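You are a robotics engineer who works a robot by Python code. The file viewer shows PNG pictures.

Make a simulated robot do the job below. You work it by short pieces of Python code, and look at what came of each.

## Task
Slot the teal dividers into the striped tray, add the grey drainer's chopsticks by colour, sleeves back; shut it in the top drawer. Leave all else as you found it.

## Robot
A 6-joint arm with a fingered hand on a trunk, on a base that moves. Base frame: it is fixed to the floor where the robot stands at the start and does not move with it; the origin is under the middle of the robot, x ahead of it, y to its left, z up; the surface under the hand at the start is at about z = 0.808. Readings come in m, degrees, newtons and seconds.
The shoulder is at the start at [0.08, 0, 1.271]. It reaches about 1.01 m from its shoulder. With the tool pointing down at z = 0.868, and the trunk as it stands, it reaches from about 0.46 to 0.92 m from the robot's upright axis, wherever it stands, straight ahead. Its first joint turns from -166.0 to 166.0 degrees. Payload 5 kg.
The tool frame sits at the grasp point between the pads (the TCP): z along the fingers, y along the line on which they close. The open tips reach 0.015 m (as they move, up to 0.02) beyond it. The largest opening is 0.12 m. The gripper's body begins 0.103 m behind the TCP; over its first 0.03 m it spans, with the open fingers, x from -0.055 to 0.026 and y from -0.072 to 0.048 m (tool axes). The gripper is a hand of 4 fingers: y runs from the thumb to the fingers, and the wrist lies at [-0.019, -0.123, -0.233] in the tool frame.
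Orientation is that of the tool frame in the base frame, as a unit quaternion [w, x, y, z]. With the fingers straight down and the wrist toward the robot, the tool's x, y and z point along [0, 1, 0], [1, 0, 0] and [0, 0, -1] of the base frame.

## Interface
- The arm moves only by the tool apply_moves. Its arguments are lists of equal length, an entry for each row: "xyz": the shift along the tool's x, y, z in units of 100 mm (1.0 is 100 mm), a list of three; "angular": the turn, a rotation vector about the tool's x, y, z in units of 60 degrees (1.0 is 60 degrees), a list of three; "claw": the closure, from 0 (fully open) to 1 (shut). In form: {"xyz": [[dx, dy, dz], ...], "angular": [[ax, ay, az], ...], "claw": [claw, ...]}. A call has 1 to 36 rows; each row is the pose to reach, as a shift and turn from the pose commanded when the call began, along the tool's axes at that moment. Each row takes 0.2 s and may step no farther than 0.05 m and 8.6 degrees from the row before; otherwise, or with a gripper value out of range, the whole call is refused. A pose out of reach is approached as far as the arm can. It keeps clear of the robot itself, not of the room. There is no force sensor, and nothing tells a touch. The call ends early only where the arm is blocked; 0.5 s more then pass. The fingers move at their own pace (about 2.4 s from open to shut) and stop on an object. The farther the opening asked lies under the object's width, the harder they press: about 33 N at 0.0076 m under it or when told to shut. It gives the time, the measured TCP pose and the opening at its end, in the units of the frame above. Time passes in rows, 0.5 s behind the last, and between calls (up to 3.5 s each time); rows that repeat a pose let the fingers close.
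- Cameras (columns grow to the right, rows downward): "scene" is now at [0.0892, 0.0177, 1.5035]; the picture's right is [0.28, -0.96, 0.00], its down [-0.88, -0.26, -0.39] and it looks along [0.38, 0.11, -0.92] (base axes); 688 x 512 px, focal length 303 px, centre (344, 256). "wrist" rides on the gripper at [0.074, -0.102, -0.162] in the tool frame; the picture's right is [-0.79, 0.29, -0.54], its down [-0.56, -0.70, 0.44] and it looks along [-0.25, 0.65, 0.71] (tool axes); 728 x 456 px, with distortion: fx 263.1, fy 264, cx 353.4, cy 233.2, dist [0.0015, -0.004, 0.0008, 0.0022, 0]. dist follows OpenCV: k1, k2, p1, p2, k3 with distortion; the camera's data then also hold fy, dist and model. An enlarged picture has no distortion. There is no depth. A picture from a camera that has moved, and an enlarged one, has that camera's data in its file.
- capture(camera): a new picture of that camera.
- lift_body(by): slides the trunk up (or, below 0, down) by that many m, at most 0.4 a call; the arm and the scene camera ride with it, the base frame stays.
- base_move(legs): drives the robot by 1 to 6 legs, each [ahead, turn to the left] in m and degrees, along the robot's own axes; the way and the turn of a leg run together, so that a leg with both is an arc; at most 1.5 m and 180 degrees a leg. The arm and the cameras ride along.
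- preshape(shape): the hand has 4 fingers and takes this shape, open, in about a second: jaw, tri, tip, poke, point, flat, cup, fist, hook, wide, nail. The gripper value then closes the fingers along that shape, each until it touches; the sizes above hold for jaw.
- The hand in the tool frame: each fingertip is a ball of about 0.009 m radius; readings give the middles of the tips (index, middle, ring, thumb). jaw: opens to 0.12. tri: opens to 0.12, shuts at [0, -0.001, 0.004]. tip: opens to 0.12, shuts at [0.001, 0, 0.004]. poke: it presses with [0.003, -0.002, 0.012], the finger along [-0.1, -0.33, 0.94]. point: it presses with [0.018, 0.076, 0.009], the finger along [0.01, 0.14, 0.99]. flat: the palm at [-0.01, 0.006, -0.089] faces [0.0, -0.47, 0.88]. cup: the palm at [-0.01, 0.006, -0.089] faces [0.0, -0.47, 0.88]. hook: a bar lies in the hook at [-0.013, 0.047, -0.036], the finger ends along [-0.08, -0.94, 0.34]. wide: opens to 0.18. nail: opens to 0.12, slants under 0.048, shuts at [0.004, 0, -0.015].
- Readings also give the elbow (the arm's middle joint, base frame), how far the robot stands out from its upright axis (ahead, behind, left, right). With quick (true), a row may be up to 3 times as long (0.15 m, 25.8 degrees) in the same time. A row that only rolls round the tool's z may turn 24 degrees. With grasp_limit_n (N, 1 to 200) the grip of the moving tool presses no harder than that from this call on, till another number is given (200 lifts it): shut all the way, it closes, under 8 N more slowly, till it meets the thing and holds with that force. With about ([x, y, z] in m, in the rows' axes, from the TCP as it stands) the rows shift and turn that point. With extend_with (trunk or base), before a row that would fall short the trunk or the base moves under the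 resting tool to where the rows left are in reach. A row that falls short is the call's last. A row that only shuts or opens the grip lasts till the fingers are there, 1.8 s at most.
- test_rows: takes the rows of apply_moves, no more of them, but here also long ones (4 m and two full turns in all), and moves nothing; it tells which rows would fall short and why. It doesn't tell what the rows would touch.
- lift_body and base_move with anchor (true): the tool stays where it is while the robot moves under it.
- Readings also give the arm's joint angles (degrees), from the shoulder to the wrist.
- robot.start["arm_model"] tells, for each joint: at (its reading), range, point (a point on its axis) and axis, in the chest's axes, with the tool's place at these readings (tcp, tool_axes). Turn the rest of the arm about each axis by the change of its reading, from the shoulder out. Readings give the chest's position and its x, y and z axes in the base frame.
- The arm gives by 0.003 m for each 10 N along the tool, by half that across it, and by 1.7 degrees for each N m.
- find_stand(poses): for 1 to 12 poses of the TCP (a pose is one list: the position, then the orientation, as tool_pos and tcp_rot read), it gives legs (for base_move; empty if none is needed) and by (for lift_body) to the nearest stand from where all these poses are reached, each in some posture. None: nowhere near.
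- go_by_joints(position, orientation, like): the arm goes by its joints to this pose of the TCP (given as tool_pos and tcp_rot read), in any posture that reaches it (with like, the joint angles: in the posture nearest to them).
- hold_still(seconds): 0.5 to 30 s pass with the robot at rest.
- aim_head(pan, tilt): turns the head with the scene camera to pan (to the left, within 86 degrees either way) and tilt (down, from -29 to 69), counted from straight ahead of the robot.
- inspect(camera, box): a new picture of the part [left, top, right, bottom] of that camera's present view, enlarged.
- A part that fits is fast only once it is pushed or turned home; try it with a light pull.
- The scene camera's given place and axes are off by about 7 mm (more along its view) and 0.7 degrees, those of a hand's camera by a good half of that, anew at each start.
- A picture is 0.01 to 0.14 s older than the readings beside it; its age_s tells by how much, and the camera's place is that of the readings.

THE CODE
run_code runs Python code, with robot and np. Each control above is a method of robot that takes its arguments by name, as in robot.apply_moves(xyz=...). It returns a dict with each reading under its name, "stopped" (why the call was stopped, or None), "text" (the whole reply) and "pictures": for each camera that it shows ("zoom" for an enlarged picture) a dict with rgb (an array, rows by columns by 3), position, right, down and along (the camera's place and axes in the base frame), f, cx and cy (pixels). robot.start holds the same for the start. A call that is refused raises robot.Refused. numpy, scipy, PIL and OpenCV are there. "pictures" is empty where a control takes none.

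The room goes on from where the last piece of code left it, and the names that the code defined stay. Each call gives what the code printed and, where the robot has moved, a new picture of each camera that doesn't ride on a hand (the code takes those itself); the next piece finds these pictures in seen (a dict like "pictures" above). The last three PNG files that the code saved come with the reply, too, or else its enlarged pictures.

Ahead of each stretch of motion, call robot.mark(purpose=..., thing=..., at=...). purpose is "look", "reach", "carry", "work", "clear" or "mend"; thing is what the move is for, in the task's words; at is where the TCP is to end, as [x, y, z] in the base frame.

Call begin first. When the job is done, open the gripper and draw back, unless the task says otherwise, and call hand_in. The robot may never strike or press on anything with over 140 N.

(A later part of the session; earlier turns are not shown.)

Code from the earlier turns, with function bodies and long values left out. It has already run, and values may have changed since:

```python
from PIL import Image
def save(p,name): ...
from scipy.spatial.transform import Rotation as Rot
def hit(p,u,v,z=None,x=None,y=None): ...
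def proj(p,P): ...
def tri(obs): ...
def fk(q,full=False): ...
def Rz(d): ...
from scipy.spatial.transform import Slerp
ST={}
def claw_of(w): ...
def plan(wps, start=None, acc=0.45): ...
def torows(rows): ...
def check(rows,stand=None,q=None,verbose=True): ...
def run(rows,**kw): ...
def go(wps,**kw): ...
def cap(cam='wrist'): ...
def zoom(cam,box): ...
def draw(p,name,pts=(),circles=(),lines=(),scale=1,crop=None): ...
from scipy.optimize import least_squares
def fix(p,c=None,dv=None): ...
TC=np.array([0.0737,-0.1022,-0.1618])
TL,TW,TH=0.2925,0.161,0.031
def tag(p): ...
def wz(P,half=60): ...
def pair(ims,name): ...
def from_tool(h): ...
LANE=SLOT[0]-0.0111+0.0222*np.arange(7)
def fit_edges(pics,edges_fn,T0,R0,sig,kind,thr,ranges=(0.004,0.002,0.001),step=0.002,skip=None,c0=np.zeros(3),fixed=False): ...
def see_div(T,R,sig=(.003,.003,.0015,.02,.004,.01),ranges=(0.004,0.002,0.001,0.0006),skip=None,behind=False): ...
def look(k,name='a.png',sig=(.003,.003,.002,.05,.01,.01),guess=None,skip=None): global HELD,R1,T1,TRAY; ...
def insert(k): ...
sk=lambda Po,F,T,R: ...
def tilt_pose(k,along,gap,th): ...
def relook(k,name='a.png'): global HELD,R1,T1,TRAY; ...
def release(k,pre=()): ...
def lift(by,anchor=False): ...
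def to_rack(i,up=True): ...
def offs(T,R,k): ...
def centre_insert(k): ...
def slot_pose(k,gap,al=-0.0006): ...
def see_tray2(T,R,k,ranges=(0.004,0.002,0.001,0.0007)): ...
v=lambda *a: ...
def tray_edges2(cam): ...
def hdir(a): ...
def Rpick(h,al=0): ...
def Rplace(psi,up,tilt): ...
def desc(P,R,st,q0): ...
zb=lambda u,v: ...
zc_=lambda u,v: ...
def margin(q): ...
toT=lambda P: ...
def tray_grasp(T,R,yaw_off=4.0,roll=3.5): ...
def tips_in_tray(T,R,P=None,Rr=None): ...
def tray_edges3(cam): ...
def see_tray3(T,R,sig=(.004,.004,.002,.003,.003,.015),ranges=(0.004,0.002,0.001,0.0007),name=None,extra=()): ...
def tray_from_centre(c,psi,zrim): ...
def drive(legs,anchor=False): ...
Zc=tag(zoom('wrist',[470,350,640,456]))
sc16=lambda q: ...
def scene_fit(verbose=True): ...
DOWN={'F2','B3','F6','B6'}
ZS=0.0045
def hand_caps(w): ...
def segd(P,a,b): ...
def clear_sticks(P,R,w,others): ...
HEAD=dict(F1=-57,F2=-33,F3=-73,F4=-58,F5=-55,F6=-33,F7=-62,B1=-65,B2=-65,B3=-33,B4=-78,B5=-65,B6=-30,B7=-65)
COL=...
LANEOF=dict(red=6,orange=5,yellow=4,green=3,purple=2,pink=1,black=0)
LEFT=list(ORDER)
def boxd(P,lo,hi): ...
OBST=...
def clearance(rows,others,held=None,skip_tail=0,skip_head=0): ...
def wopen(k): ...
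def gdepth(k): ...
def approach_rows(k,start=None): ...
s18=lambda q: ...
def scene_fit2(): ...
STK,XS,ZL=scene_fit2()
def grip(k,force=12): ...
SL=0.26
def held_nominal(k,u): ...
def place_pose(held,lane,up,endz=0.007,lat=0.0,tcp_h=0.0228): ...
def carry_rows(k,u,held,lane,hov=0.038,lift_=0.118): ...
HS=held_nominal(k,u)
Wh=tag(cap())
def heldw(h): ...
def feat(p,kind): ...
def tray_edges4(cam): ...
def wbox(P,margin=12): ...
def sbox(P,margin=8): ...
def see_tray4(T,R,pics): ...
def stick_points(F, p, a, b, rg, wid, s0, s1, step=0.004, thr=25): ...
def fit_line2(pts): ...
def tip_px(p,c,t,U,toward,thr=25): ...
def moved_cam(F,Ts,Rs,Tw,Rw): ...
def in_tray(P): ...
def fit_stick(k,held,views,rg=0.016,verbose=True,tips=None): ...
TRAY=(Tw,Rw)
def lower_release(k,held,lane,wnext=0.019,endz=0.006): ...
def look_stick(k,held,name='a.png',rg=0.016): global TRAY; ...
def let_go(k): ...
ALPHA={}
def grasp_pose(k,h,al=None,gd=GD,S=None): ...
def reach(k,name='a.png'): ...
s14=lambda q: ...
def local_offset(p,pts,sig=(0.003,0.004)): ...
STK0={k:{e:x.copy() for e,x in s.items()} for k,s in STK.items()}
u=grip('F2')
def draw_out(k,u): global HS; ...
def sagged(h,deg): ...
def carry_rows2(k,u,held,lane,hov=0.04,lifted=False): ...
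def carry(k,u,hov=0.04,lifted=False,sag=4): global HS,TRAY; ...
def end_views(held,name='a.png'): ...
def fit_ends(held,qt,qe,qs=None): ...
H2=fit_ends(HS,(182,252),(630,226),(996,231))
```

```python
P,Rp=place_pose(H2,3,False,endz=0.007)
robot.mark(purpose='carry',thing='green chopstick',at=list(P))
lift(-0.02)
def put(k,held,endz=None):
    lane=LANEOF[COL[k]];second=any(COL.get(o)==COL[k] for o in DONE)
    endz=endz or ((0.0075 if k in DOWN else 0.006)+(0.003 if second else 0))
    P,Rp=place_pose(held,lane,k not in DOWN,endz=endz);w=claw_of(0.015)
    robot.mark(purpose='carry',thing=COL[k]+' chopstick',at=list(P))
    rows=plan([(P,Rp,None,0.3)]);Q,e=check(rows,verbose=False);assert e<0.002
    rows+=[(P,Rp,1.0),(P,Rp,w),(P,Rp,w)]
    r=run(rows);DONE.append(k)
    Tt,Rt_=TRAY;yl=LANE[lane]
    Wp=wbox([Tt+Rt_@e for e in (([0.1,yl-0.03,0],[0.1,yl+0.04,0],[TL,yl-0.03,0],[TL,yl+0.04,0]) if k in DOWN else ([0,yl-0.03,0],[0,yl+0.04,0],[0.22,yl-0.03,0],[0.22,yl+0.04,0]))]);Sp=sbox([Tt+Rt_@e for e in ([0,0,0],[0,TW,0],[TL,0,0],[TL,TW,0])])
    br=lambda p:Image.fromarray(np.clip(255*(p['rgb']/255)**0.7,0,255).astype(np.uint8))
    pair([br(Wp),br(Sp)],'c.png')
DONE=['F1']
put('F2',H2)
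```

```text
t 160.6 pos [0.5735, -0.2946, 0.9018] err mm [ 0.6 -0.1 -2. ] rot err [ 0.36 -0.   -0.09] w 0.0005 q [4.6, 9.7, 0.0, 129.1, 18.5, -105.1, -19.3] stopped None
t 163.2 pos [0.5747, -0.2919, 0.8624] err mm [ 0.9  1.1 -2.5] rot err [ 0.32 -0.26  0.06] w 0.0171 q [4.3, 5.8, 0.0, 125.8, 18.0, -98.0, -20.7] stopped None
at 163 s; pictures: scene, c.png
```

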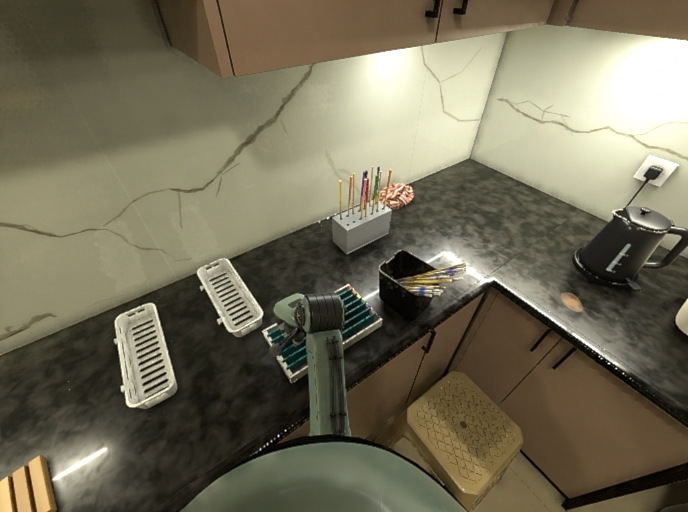

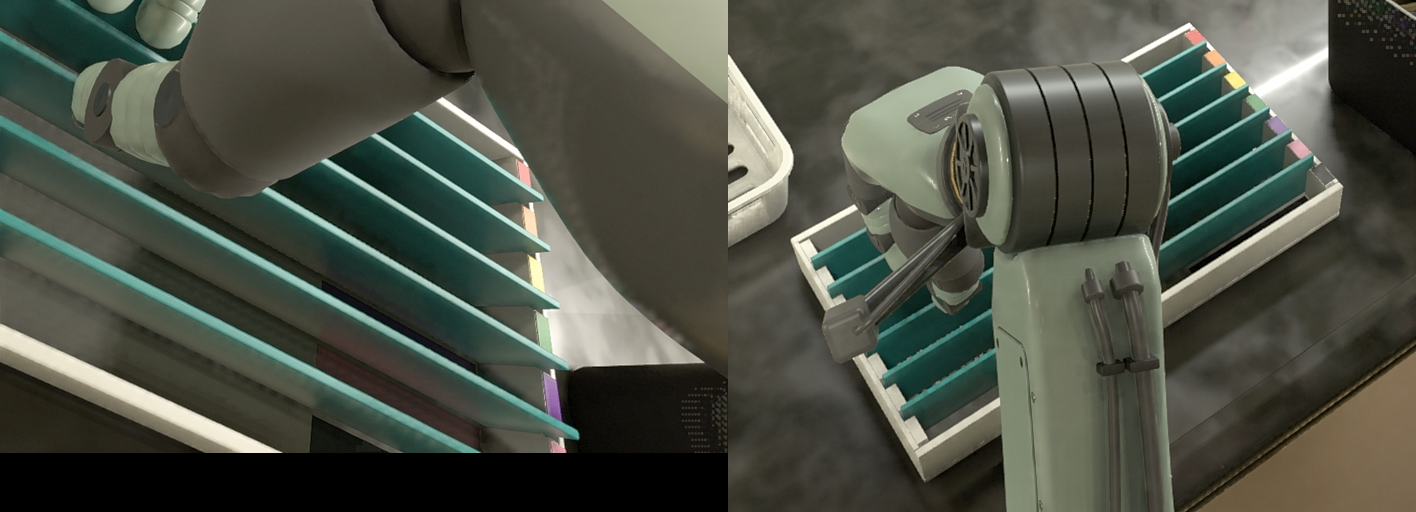

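```python
SREF=cap('scene');SREF['cam']='s'
reach('F3')
```

```text
rows 14 ikerr 0.0000 maxstep [ 2.  3.  8.  5. 10.  8.] q4min 82 q6 -103..-26 {'hand-tray': 16, 'hand-sticks': 20}
t 166.5 pos [0.7755, -0.6643, 1.0323] err mm [ 0.7 -1.2 -4.4] rot err [0.21 0.01 0.39] w 0.0192 q [11.6, 31.4, 0.0, 81.7, 9.3, -26.2, -93.2] stopped None
[[0.0102, 0.0179, 0.0037], [-0.0112, 0.0183, 0.005], [-0.0335, -0.0084, -0.0649], [-0.0004, -0.0195, 0.0034]]
at 166 s; pictures: scene, a.png
```

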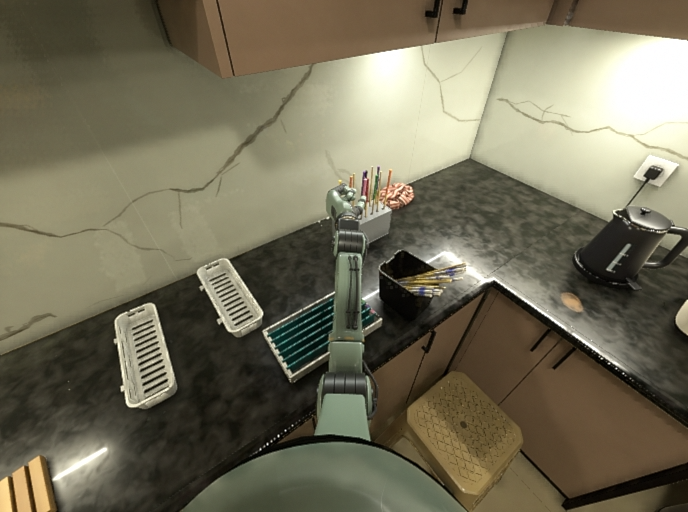

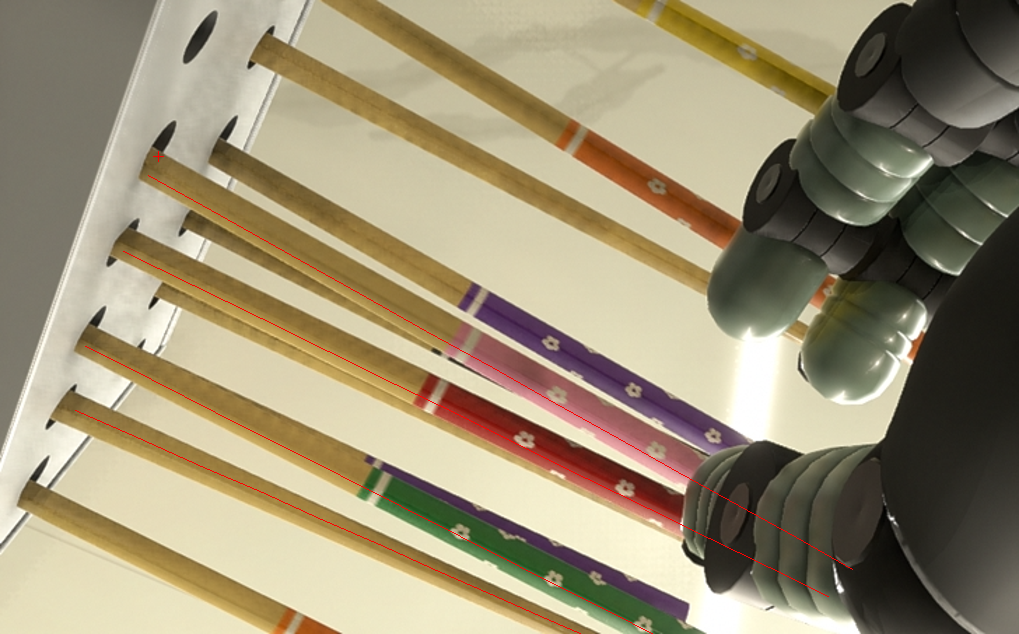

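```python
def nudge(keys,k,mm):
    s=STK[k];F=fix(ST['Wk']);n=np.cross(s['top']-s['bot'],s['top']-F['position']);n/=np.linalg.norm(n);n*=np.sign(n@ST['cR'][:,1])
    for o in keys:
        for e in STK[o]: STK[o][e]=STK[o][e]+n*mm/1000
    return n
print(nudge([o for o in LEFT if o not in DOWN],'F3',1.3))
u=grip('F3')
def see_grip(k):
    Wg=wz(ST['cp']+ST['cR']@[0.035*(-0.3 if k in DOWN else 1),0,0.01],90);Sg=sbox([STK[k]['top']+[0.03,0.03,0.01],STK[k]['top']+[-0.03,-0.03,-0.07]])
    pair([draw(fix(Wg),None,lines=[(STK[o]['top'],STK[o]['bot']) for o in LEFT[:2]]),Image.fromarray(Sg['rgb'])],'a.png')
see_grip('F3')
```

```text
[0.7319 0.6795 0.0509]
t 169.0 pos [0.7878, -0.7005, 1.0296] err mm [ 0.3 -0.2 -3.4] rot err [0.21 0.01 0.39] w 0.0016 q [13.6, 36.2, 0.0, 72.3, 16.2, -22.3, -99.9] stopped None
[[0.0114, 0.0098, 0.0052], [-0.0104, 0.0089, 0.0054], [-0.0325, -0.0089, -0.066], [-0.0002, -0.0119, 0.0036]]
at 169 s; pictures: scene, a.png
```

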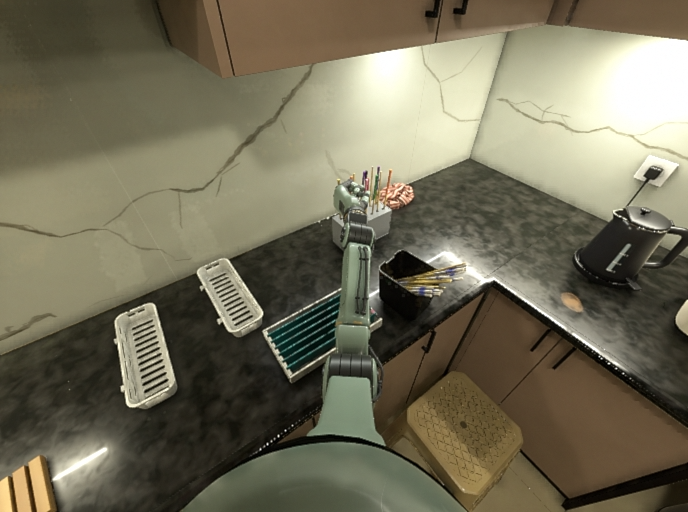

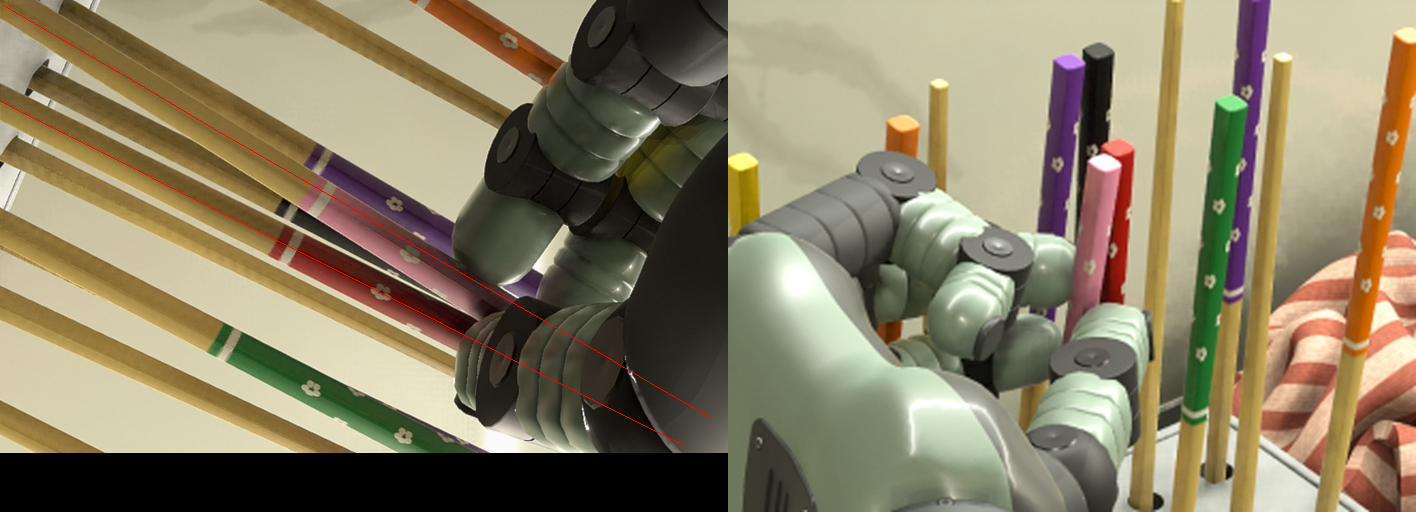

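```python
H2=carry('F3',u)
```

```text
rows 19 ikerr 0.0000 maxstep [ 2.  5.  9.  5. 11.  7.] q4min 72 q6 -111..-22 {'hand-sticks': -2, 'stick-tray': 23}
t 173.3 pos [0.5204, -0.4605, 0.9002] err mm [-0.1  0.9 -3.6] rot err [ 0.34 -0.15 -0.  ] w 0.0 q [26.3, 17.5, 0.0, 116.9, 28.1, -105.9, -37.5] stopped None
[[0.0098, 0.0068, 0.0057], [-0.0124, 0.0075, 0.0053], [-0.0331, -0.0048, -0.0786], [-0.001, -0.0107, 0.004]]
tray [ 0.496  -0.2307  0.8432] [ -0.21  -0.31 -92.75] n 511 inl 0.94 med 0.115 d [-1.   0.9  2.7 -0.2 -0.3 -0. ]
tray [ 0.4951 -0.2297  0.841 ] [ -0.34  -0.08 -92.77] n 601 inl 0.94 med 0.142 d [-2.  -0.  -0.3 -0.3 -0.1 -0. ]
stick: dy -0.8 dz 4.4 yaw 4.5 pitch 1.3 slide -0.0 sd end mm [1.  1.8] cost 8.8 n [46, 47] | grip end [274.5  31.   59.5] free end [20.5 51.3  7.8]
at 173 s; pictures: scene, a.png
```

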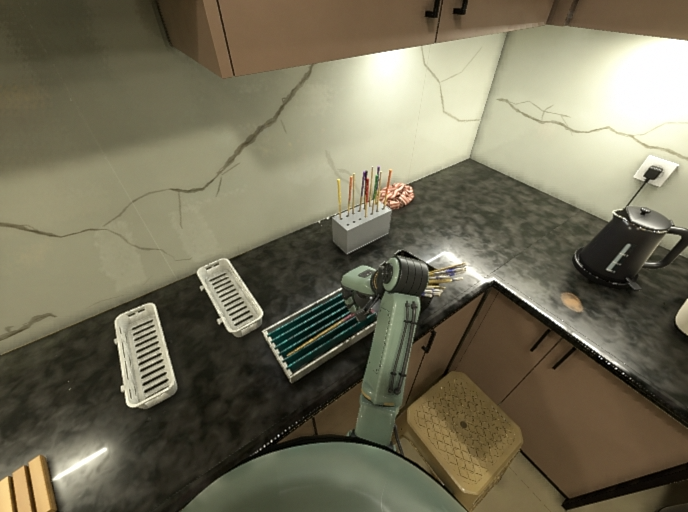

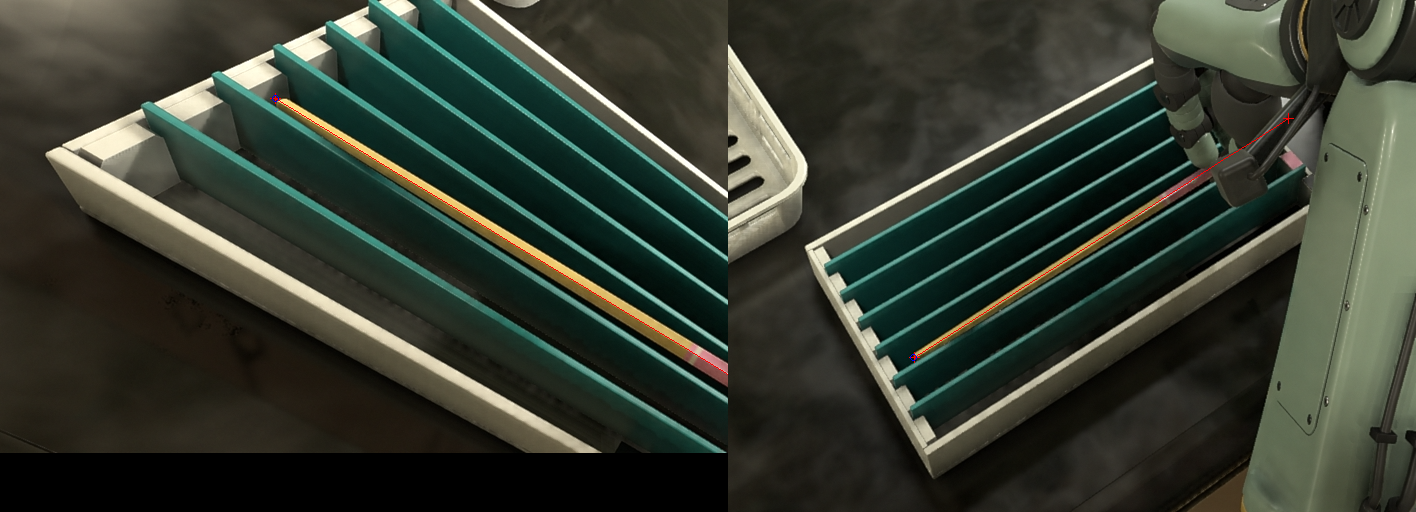

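```python
def realign(k,held,hov=0.04,up=0.008):
    P,Rp=place_pose(held,LANEOF[COL[k]],k not in DOWN)
    robot.mark(purpose='carry',thing=COL[k]+' chopstick',at=list(P))
    go([(ST['cp']+[0,0,up],None,None,0.3),(P+[0,0,hov],Rp,None,0.4)]);print(ST['r']['fingertips'])
    return look_stick(k,held)
H3=realign('F3',H2)
```

```text
t 174.1 pos [0.5233, -0.4605, 0.9031] err mm [ 0.9  0.1 -4. ] rot err [0.31 0.03 0.15] w 0.0 q [26.9, 20.3, 0.0, 113.6, 31.5, -109.2, -39.5] stopped None
[[0.0098, 0.0068, 0.0057], [-0.0124, 0.0075, 0.0053], [-0.0331, -0.0048, -0.0786], [-0.001, -0.0107, 0.004]]
tray [ 0.4958 -0.2304  0.8422] [ -0.12  -0.4  -92.92] n 498 inl 0.95 med 0.104 d [-0.1 -0.6 -0.7 -0.1 -0.4 -0.2]
tray [ 0.495  -0.2296  0.8414] [ -0.42  -0.14 -92.8 ] n 610 inl 0.94 med 0.146 d [-1.  -1.2 -2.6 -0.4 -0.1 -0. ]
stick: dy -0.9 dz 3.4 yaw -0.0 pitch 1.1 slide -0.2 sd end mm [1.  1.7] cost 2.6 n [47, 47] | grip end [273.7  37.3  63.6] free end [17.9 36.3 16.9]
at 174 s; pictures: scene, a.png
```

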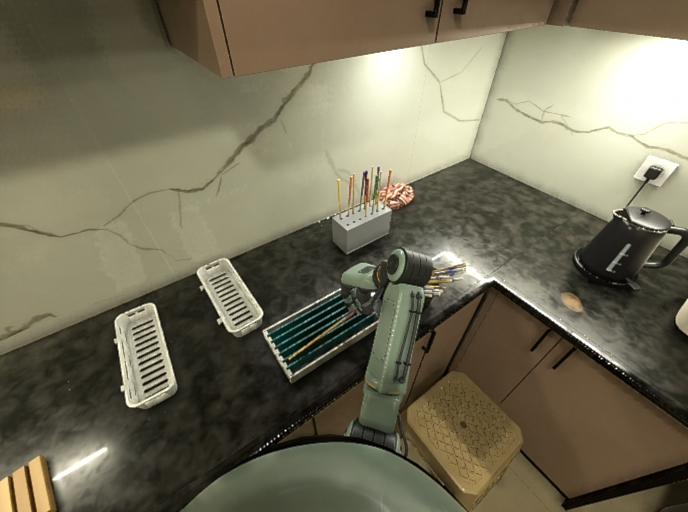

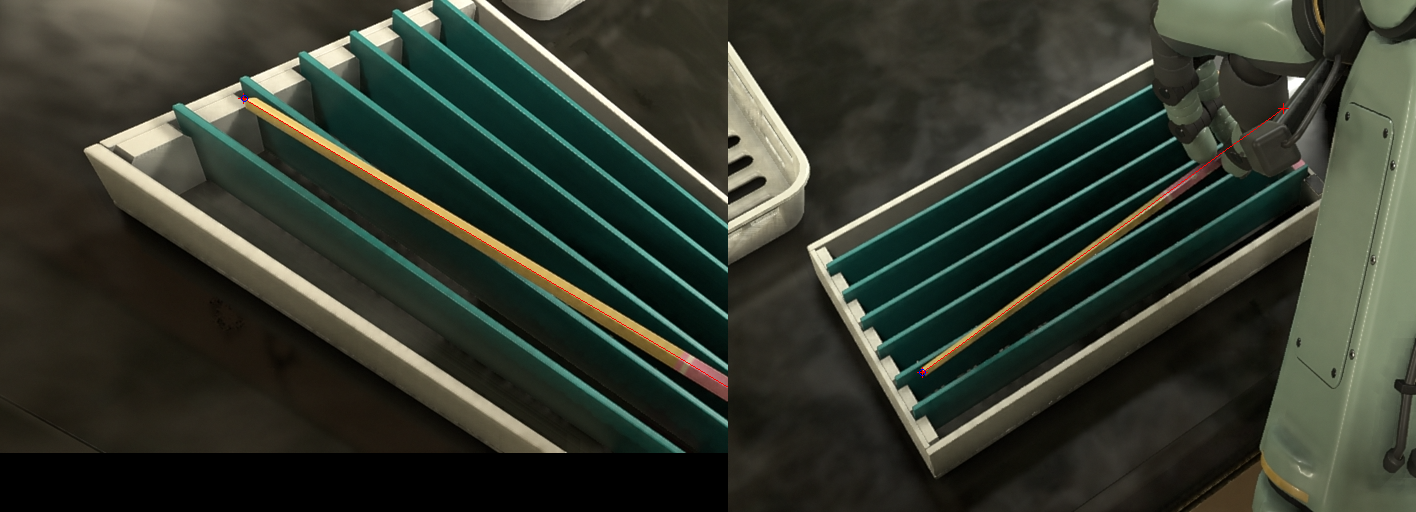

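```python
put('F3',H3)
Sd=sbox([STK['F4']['top']+[0.05,0.08,0.01],STK['F7']['bot']+[-0.01,-0.02,-0.0],STK['B7']['top']],margin=3)
draw(fix(Sd),'b.png',pts=[STK0[o]['top'] for o in LEFT],scale=1.3)
```

```text
t 176.2 pos [0.5229, -0.4585, 0.8639] err mm [ 1.3  1.9 -2.6] rot err [ 0.34 -0.1   0.03] w 0.0162 q [27.1, 17.0, 0.0, 110.7, 30.7, -103.8, -42.4] stopped None
at 176 s; pictures: scene, c.png, b.png
```

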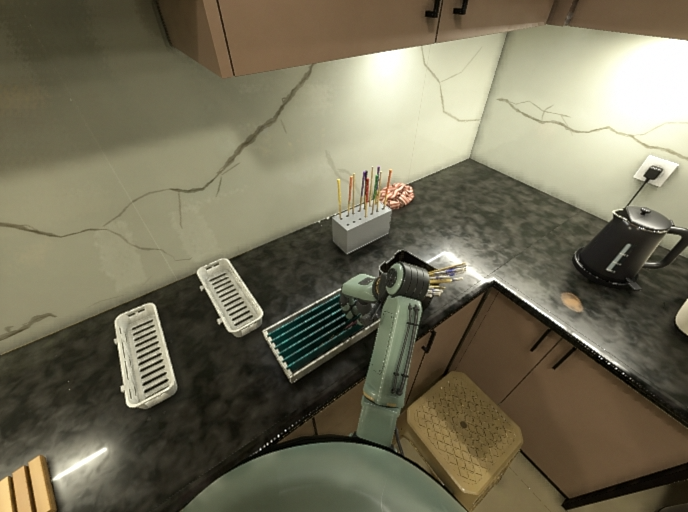

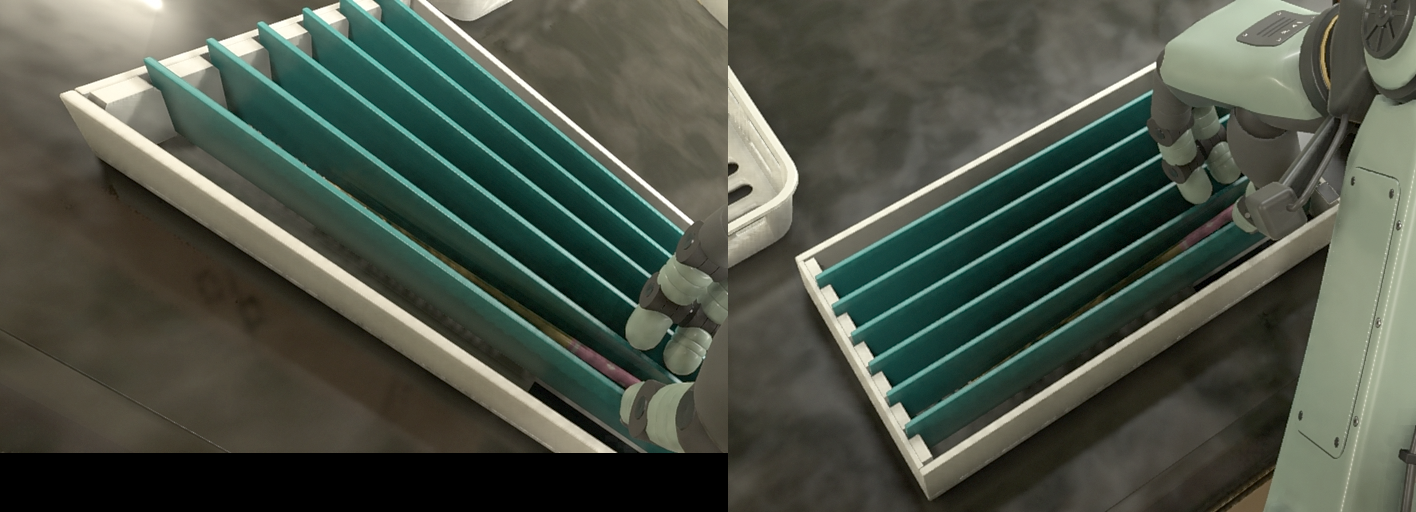

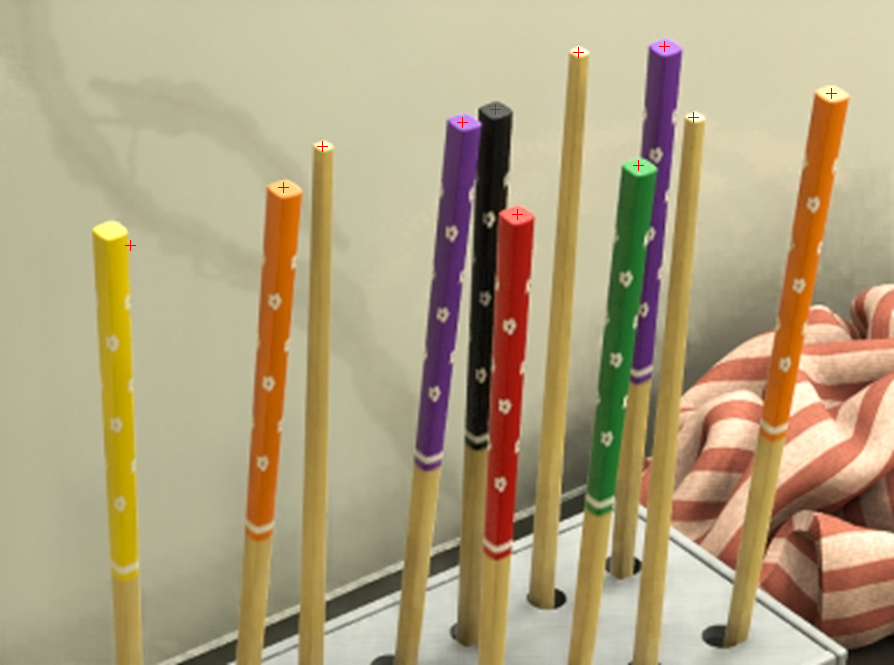

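```python
reach('F4')
```

```text
rows 14 ikerr 0.0000 maxstep [ 2.  3.  8. 10.  8. 14.] q4min 78 q6 -106..-34 {'hand-cup': 2, 'hand-cupsticks': 1, 'hand-tray': 17, 'hand-sticks': 30}
Traceback (most recent call last):
  File "code98", line 1, in <module>
    reach('F4')
    ~~~~~^^^^^^
  File "code84", line 6, in reach
    assert e<0.002 and min(v_ for n,v_ in out.items() if n!='hand-tray')>0.004
           ^^^^^^^^^^^^^^^^^^^^^^^^^^^^^^^^^^^^^^^^^^^^^^^^^^^^^^^^^^^^^^^^^^^
AssertionError
at 176 s; pictures: none, as the robot has not moved
```

```python
def approach_rows(k,start=None,dy=0.0,dz=0.0):
    P,R,u=grasp_pose(k,HEAD[k],gd=gdepth(k));pre=P-R[:,2]*0.04
    c,Rc,cl=start or (ST['cp'],ST['cR'],ST['claw']);sl=Slerp([0,1],Rot.from_matrix([Rc,R]))
    back=pre-R[:,2]*0.03+[0,0,0.004+dz*0.3]
    mid=c+(back-c)*0.5;mid[2]=max(mid[2],c[2]+0.75*(back[2]-c[2]))+dz;mid[1]+=dy;mid[0]+=dy*0.5
    w=claw_of(wopen(k))
    return plan([(c+[0,0,0.025],sl(0.03).as_matrix(),cl+(w-cl)*0.15,0.6),(mid,sl(0.45).as_matrix(),cl+(w-cl)*0.7,1),(back,sl(0.95).as_matrix(),w,1),(pre,R,w,0.6)],start=(c,Rc,cl))
def reach(k,name='a.png'):
    for dy,dz in ((0,0),(0.02,0.015),(0.04,0.03),(0.06,0.045),(0.08,0.06)):
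        rows=approach_rows(k,dy=dy,dz=dz);out,e=clearance(rows,LEFT)
        if e<0.002 and min(v_ for n,v_ in out.items() if n not in('hand-tray','hand-sticks'))>0.015 and out['hand-sticks']>0.004: break
    else: raise RuntimeError('no path')
    t=robot.test_rows(**torows(rows))['text'];assert t.startswith('every row'),t
    robot.mark(purpose='reach',thing=COL.get(k,'tip-up')+' chopstick',at=list(grasp_pose(k,HEAD[k],gd=gdepth(k))[0]))
    r=run(rows);print(r['fingertips'])
    s=STK[k];Wk=wbox([s['top']+[0,0,0.005],s['bot'],s['top']+[0,0.02,0],s['bot']+[0,-0.03,0],s['bot']+[0,0.03,0]]);ST['Wk']=Wk
    draw(fix(Wk),name,lines=[(STK[o]['top'],STK[o]['bot']) for o in LEFT[:4]],pts=[STK[k]['hole']],scale=1.4)
reach('F4')
```

```text
rows 14 ikerr 0.0000 maxstep [ 2.  2.  7.  9.  8. 14.] q4min 78 q6 -106..-34 {'hand-cup': 2, 'hand-cupsticks': 1, 'hand-tray': 17, 'hand-sticks': 30}
rows 14 ikerr 0.0000 maxstep [ 3.  3.  8. 10.  9. 15.] q4min 78 q6 -106..-34 {'hand-cup': 2, 'hand-cupsticks': 1, 'hand-tray': 17, 'hand-sticks': 30}
rows 14 ikerr 0.0000 maxstep [ 3.  3.  8. 10.  9. 15.] q4min 78 q6 -107..-34 {'hand-cup': 2, 'hand-cupsticks': 1, 'hand-tray': 17, 'hand-sticks': 30}
rows 15 ikerr 0.0000 maxstep [ 3.  3.  8. 10.  9. 15.] q4min 78 q6 -107..-34 {'hand-cup': 2, 'hand-cupsticks': 1, 'hand-tray': 16, 'hand-sticks': 30}
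rows 15 ikerr 0.0000 maxstep [ 4.  3.  9. 11. 10. 16.] q4min 78 q6 -108..-34 {'hand-cup': 2, 'hand-cupsticks': 1, 'hand-tray': 17, 'hand-sticks': 30}
Traceback (most recent call last):
  File "code99", line 19, in <module>
    reach('F4')
    ~~~~~^^^^^^
  File "code99", line 13, in reach
    else: raise RuntimeError('no path')
          ^^^^^^^^^^^^^^^^^^^^^^^^^^^^^
RuntimeError: no path
at 176 s; pictures: none, as the robot has not moved
```

```python
Wc=tag(zoom('wrist',[430,300,728,456]));save(Wc,'a.png')
Sc2=zoom('scene',[370,240,480,322]);Sc2['cam']='s';save(Sc2,'b.png')
rows=approach_rows('F4');Q,e=check(rows,verbose=False)
for i in range(0,len(rows),2):
    p_,R_,c_=rows[i];pts=fk(Q[i+1],True)[2]@Rz(ST['stand'][2]).T+[ST['stand'][0],ST['stand'][1],ST['stand'][3]]
    print(i,'cam',(p_+R_@TC).round(3),'elbow',pts[2].round(3),'wrist',pts[4].round(3))
```

```text
0 cam [ 0.419 -0.387  1.042] elbow [ 0.239 -0.248  0.923] wrist [ 0.401 -0.479  1.116]
2 cam [ 0.426 -0.381  1.074] elbow [ 0.256 -0.259  0.931] wrist [ 0.408 -0.458  1.164]
4 cam [ 0.464 -0.408  1.075] elbow [ 0.281 -0.272  0.945] wrist [ 0.443 -0.46   1.18 ]
6 cam [ 0.497 -0.44   1.056] elbow [ 0.292 -0.273  0.95 ] wrist [ 0.47  -0.466  1.169]
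8 cam [ 0.523 -0.472  1.031] elbow [ 0.293 -0.268  0.948] wrist [ 0.487 -0.471  1.144]
10 cam [ 0.553 -0.519  1.   ] elbow [ 0.297 -0.273  0.952] wrist [ 0.508 -0.493  1.107]
12 cam [ 0.586 -0.58   0.971] elbow [ 0.311 -0.295  0.97 ] wrist [ 0.532 -0.537  1.067]
at 176 s; pictures: a.png, b.png
```

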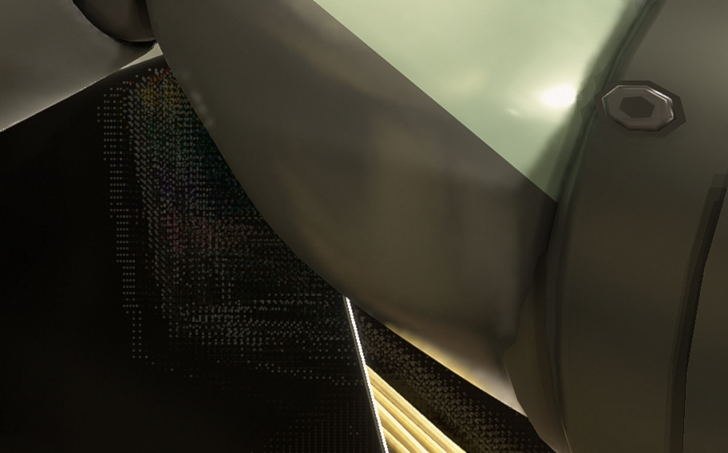

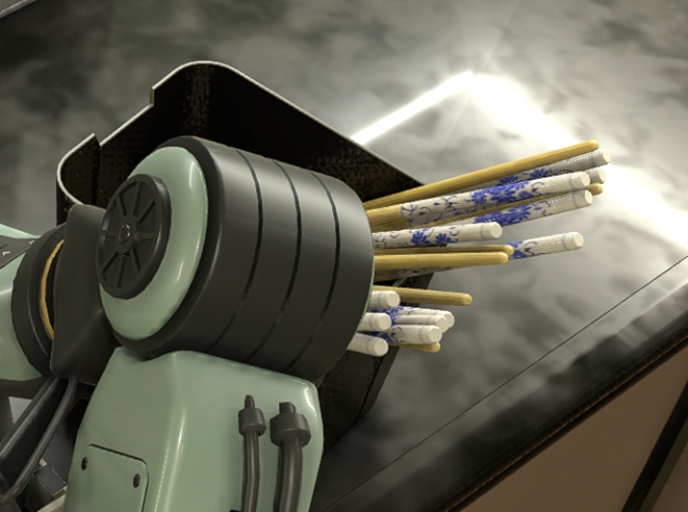

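```python
print(tri([(fix(Sc2),60,168),(fix(Wh),826/1.6,582/1.6)]))
for z in (0.93,0.935,0.94,0.945):
    print(z,[hit(fix(Sc2),*q,z=z).round(3) for q in [(58,170),(95,133),(152,88),(200,61),(420,183)]],hit(fix(Zc),330,150,z=z).round(3),hit(fix(Wc),347,298,z=z).round(3),hit(fix(Wh),817/1.6,610/1.6,z=z).round(3))
for k in ('F4','F5','F7','B1','B2','B4','B5','B7'):
    out=[]
    for h,al,gd in ((HEAD[k],ALPHA[k],0.045),(-65,ALPHA[k],0.045),(-65,8,0.035),(-70,8,0.035)):
        P,R,u=grasp_pose(k,h,al=al,gd=gd);i=LEFT.index(k)
        c=min(clear_sticks(P-R[:,2]*b,R,ww,LEFT[i+1:]) for b,ww in ((0,0.019),(0.015,0.019),(0.03,0.019),(0,0.003)))
        out.append('%s %s c%.0f'%((P+R@TC).round(3),(P+R@TC-R[:,2]*0.05).round(3)[:2],c*1000))
    print(k,' | '.join(out))
```

```text
(array([ 0.5671, -0.5758,  0.9506]), [0.0020368076955834392, 0.0020368076955833317])
0.93 [array([ 0.578, -0.588,  0.93 ]), array([ 0.585, -0.618,  0.93 ]), array([ 0.59 , -0.661,  0.93 ]), array([ 0.59 , -0.693,  0.93 ]), array([ 0.47 , -0.714,  0.93 ])] [ 0.572 -0.608  0.93 ] [ 0.5   -0.614  0.93 ] [ 0.567 -0.602  0.93 ]
0.935 [array([ 0.575, -0.585,  0.935]), array([ 0.582, -0.615,  0.935]), array([ 0.587, -0.657,  0.935]), array([ 0.586, -0.689,  0.935]), array([ 0.467, -0.709,  0.935])] [ 0.567 -0.597  0.935] [ 0.496 -0.603  0.935] [ 0.564 -0.594  0.935]
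0.94 [array([ 0.571, -0.581,  0.94 ]), array([ 0.578, -0.611,  0.94 ]), array([ 0.584, -0.653,  0.94 ]), array([ 0.583, -0.685,  0.94 ]), array([ 0.465, -0.705,  0.94 ])] [ 0.562 -0.586  0.94 ] [ 0.492 -0.592  0.94 ] [ 0.561 -0.586  0.94 ]
0.945 [array([ 0.568, -0.578,  0.945]), array([ 0.575, -0.607,  0.945]), array([ 0.58 , -0.649,  0.945]), array([ 0.579, -0.68 ,  0.945]), array([ 0.462, -0.7  ,  0.945])] [ 0.558 -0.575  0.945] [ 0.488 -0.58   0.945] [ 0.558 -0.577  0.945]
F4 [ 0.613 -0.628  0.963] [ 0.587 -0.586] c14 | [ 0.626 -0.607  0.962] [ 0.605 -0.562] c10 | [ 0.624 -0.605  0.978] [ 0.603 -0.559] c10 | [ 0.635 -0.59   0.978] [ 0.618 -0.544] c7
F5 [ 0.606 -0.667  0.973] [ 0.577 -0.626] c11 | [ 0.623 -0.636  0.974] [ 0.602 -0.592] c9 | [ 0.622 -0.636  0.987] [ 0.601 -0.591] c9 | [ 0.633 -0.622  0.987] [ 0.616 -0.575] c7
F7 [ 0.614 -0.7    0.979] [ 0.59  -0.657] c11 | [ 0.62  -0.691  0.98 ] [ 0.599 -0.647] c10 | [ 0.619 -0.692  0.99 ] [ 0.598 -0.647] c10 | [ 0.63  -0.678  0.991] [ 0.613 -0.631] c7
B1 [ 0.669 -0.53   0.963] [ 0.648 -0.485] c21 | [ 0.669 -0.53   0.963] [ 0.648 -0.485] c21 | [ 0.668 -0.528  0.979] [ 0.647 -0.483] c22 | [ 0.679 -0.514  0.979] [ 0.661 -0.467] c23
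B2 [ 0.666 -0.564  0.974] [ 0.645 -0.519] c12 | [ 0.666 -0.564  0.974] [ 0.645 -0.519] c12 | [ 0.665 -0.563  0.99 ] [ 0.644 -0.518] c12 | [ 0.676 -0.549  0.991] [ 0.658 -0.503] c11
B4 [ 0.694 -0.582  0.975] [ 0.683 -0.533] c2 | [ 0.664 -0.616  0.973] [ 0.643 -0.571] c0 | [ 0.662 -0.615  0.989] [ 0.641 -0.57 ] c-0 | [ 0.673 -0.601  0.99 ] [ 0.656 -0.555] c0
B5 [ 0.664 -0.633  0.967] [ 0.643 -0.588] c21 | [ 0.664 -0.633  0.967] [ 0.643 -0.588] c21 | [ 0.663 -0.632  0.98 ] [ 0.642 -0.586] c22 | [ 0.674 -0.617  0.98 ] [ 0.657 -0.571] c23
B7 [ 0.66  -0.682  0.975] [ 0.639 -0.637] c1000 | [ 0.66  -0.682  0.975] [ 0.639 -0.637] c1000 | [ 0.661 -0.684  0.979] [ 0.64  -0.639] c1000 | [ 0.672 -0.67   0.979] [ 0.655 -0.623] c1000
at 176 s; pictures: none, as the robot has not moved
```

```python
OBST['cup']=([0.425,-0.72,0.8],[0.58,-0.58,0.944]);OBST['cupsticks']=([0.36,-0.77,0.9],[0.425,-0.57,1.02]);OBST['cupsticks2']=([0.42,-0.75,0.9],[0.465,-0.58,0.985])
HEAD.update(F4=-67,F5=-66,F7=-66);ALPHA.update(F4=7,F5=7)
def gdepth(k): return 0.04
reach('F4')
```

```text
rows 14 ikerr 0.0000 maxstep [ 2.  3.  7.  7. 10. 10.] q4min 80 q6 -106..-27 {'hand-cup': 27, 'hand-tray': 16, 'hand-sticks': 26}
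t 179.5 pos [0.7709, -0.6784, 1.0345] err mm [ 0.2 -1.9 -5.5] rot err [ 0.43 -0.12  0.2 ] w 0.0174 q [15.5, 31.9, 0.0, 79.9, 31.3, -26.9, -115.2] stopped None
[[0.0116, 0.019, 0.0047], [-0.011, 0.0189, 0.0059], [-0.0324, -0.0087, -0.066], [0.0004, -0.0198, 0.0039]]
at 179 s; pictures: scene, a.png
```

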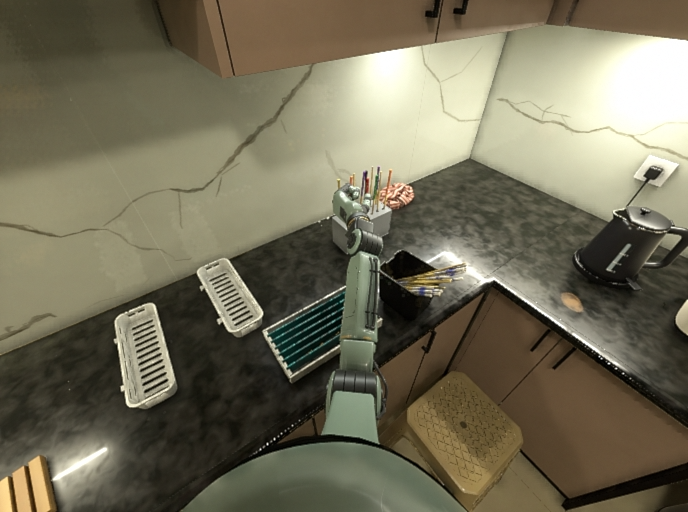

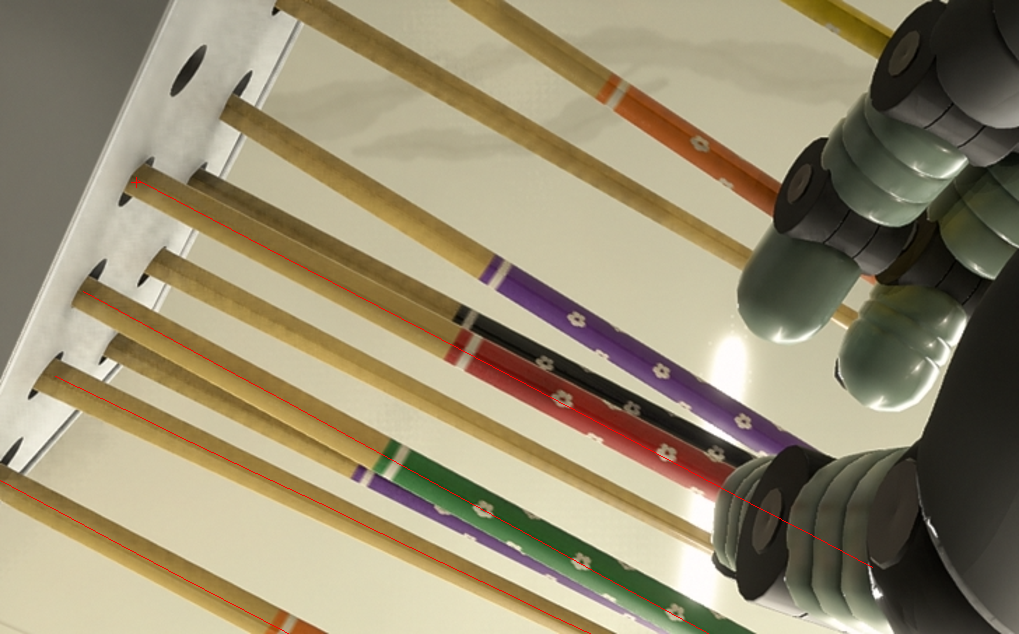

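```python
def carry(k,u,hov=0.045,lifted=False,sag=4.5):
    global HS,TRAY
    if not lifted: HS=held_nominal(k,u)
    rest=[o for o in LEFT if o!=k]
    TRAY=(np.array([0.4955,-0.231,0.842]),Rz(-92.8))
    Hs=sagged(HS,sag);rows,P=carry_rows2(k,u,Hs,LANEOF[COL[k]],hov,lifted)
    out,e=clearance(rows,rest,HS,skip_head=0 if lifted else 6)
    assert e<0.002 and min(v_ for n,v_ in out.items() if n not in('hand-sticks','stick-sticks'))>0.004
    t=robot.test_rows(**torows(rows))['text'];assert t.startswith('every row'),t
    if k in LEFT: LEFT.remove(k)
    robot.mark(purpose='carry',thing=COL[k]+' chopstick',at=list(P))
    r=run(rows);print(r['fingertips']);HS=Hs
    if k in DOWN:
        try: look_stick(k,Hs,name=None)
        except Exception as ex_: print('auto fit failed',ex_)
        end_views(Hs);return Hs
    return look_stick(k,Hs)
ZS=0.004
u=grip('F4');H2=carry('F4',u)
```

```text
t 181.7 pos [0.7879, -0.7143, 1.0326] err mm [ 1.3 -0.6 -5.2] rot err [ 0.43 -0.12  0.2 ] w 0.002 q [16.8, 37.5, 0.0, 69.6, 39.9, -23.8, -124.1] stopped None
[[0.0109, 0.0112, 0.0051], [-0.0114, 0.0109, 0.005], [-0.0338, -0.0085, -0.0683], [0.0002, -0.0102, 0.0037]]
rows 19 ikerr 0.0000 maxstep [ 2.  5. 10.  7.  9. 10.] q4min 69 q6 -104..-23 {'hand-sticks': 15, 'stick-tray': 30}
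t 185.9 pos [0.6313, -0.4695, 0.9077] err mm [-0.1  1.9 -2.1] rot err [0.46 0.09 0.21] w 0.0021 q [18.1, 28.6, 0.0, 99.5, 25.7, -99.3, -32.0] stopped None
[[0.0116, 0.0099, 0.0046], [-0.0113, 0.0109, 0.0034], [-0.0331, -0.005, -0.0775], [-0.0009, -0.0089, 0.0033]]
tray [ 0.4956 -0.23    0.84  ] [  0.43  -0.24 -92.79] n 334 inl 0.98 med 0.097 d [-1.1  0.1 -0.8  0.4 -0.2  0. ]
tray [ 0.4954 -0.2297  0.8407] [ -0.43  -0.02 -92.73] n 575 inl 0.94 med 0.144 d [-1.4  0.  -1.8 -0.4 -0.   0.1]
stick: dy 0.1 dz -0.1 yaw 0.6 pitch -1.8 slide -1.9 sd end mm [3.2 5.3] cost 0.9 n [47, 46] | grip end [272.4 147.6  69.4] free end [ 15.2 149.9  31.3]
at 186 s; pictures: scene, a.png
```

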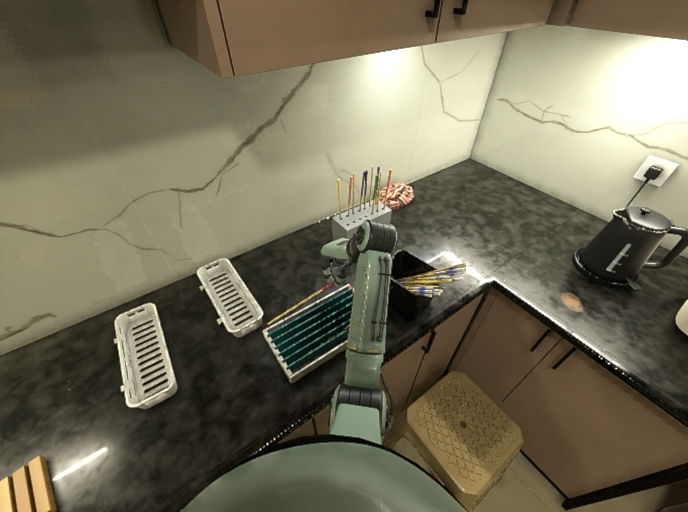

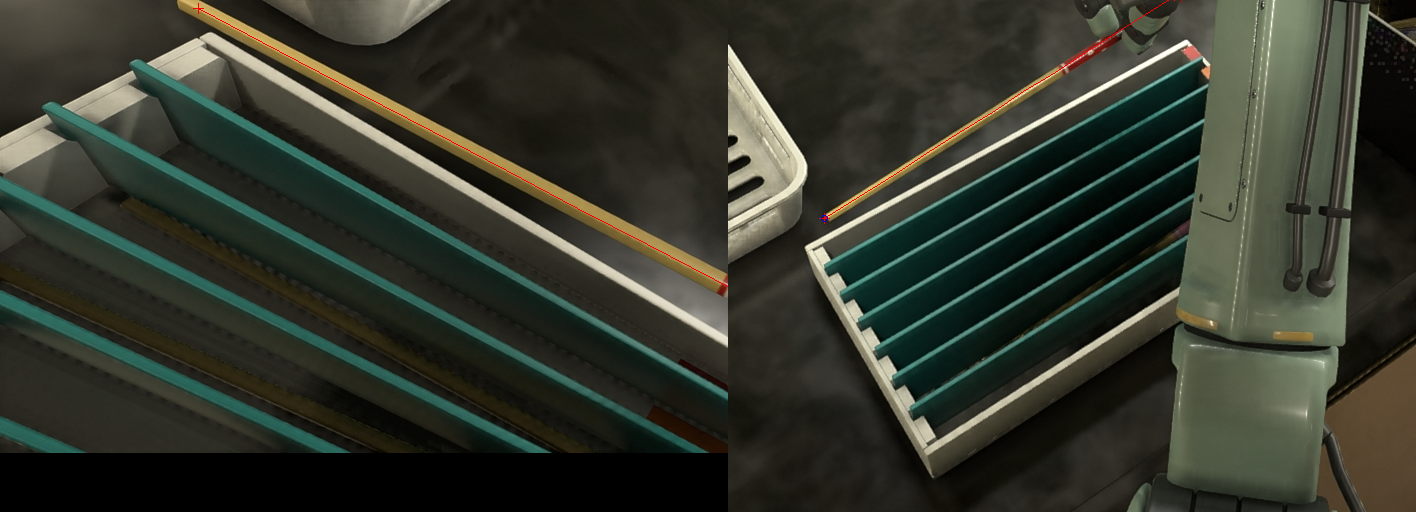

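```python
_wbox=wbox
def wbox(P,margin=28): return _wbox(P,margin)
H2=look_stick('F4',HS)
```

```text
tray [ 0.4956 -0.2299  0.8399] [  0.46  -0.25 -92.78] n 428 inl 0.96 med 0.102 d [-0.   0.  -0.1  0.5 -0.2  0. ]
tray [ 0.4955 -0.2298  0.8406] [ -0.41  -0.02 -92.72] n 579 inl 0.94 med 0.143 d [-0.3  0.1 -1.2 -0.4 -0.   0.1]
stick: dy 0.1 dz -0.3 yaw -0.4 pitch -3.3 slide -2.1 sd end mm [0.9 1.6] cost 1.7 n [47, 47] | grip end [272.4 148.2  68.6] free end [ 14.3 146.2  37.5]
at 186 s; pictures: a.png
```

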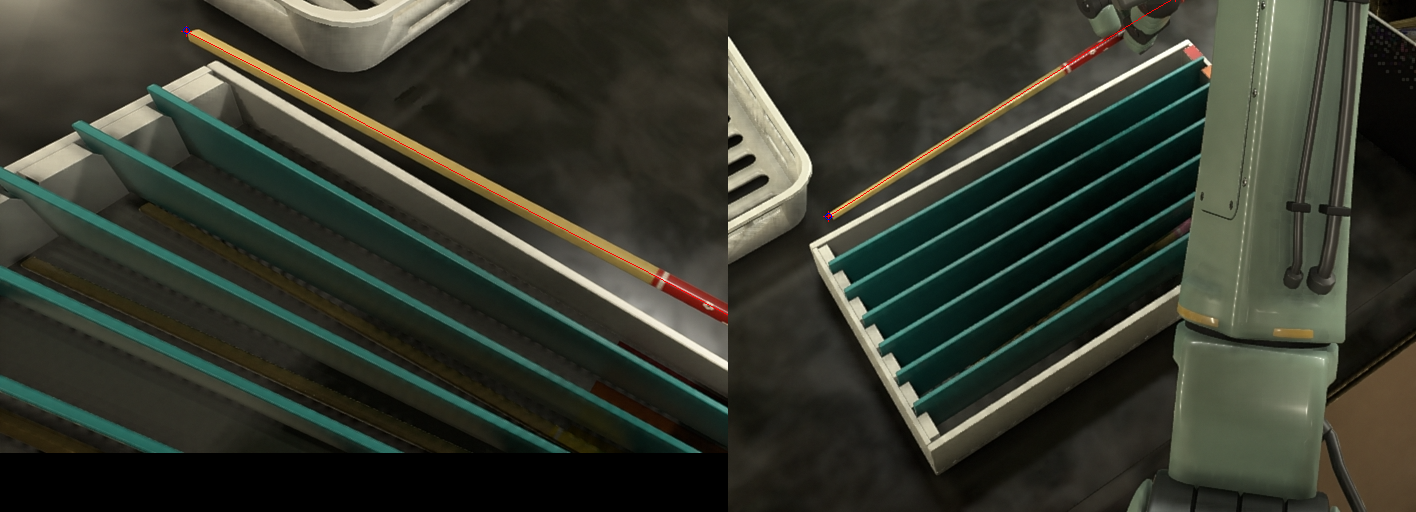

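```python
put('F4',H2);reach('F5')
```

```text
t 188.3 pos [0.6306, -0.4707, 0.8631] err mm [-0.6  1.2 -1.7] rot err [0.22 0.05 0.19] w 0.0153 q [16.9, 24.1, 0.0, 98.8, 22.4, -91.8, -35.6] stopped None
rows 13 ikerr 0.0000 maxstep [ 1.  2.  7.  8.  9. 12.] q4min 75 q6 -94..-30 {'hand-cup': 29, 'hand-tray': 17, 'hand-sticks': 27}
t 191.4 pos [0.7695, -0.712, 1.0379] err mm [ 0.4 -0.4 -4.6] rot err [ 0.29 -0.13 -0.19] w 0.0183 q [18.4, 36.0, 0.0, 75.1, 36.8, -30.2, -118.0] stopped None
[[0.0109, 0.0178, 0.0049], [-0.0114, 0.0178, 0.0047], [-0.0333, -0.0093, -0.0659], [-0.0002, -0.0201, 0.0033]]
at 191 s; pictures: scene, c.png, a.png
```

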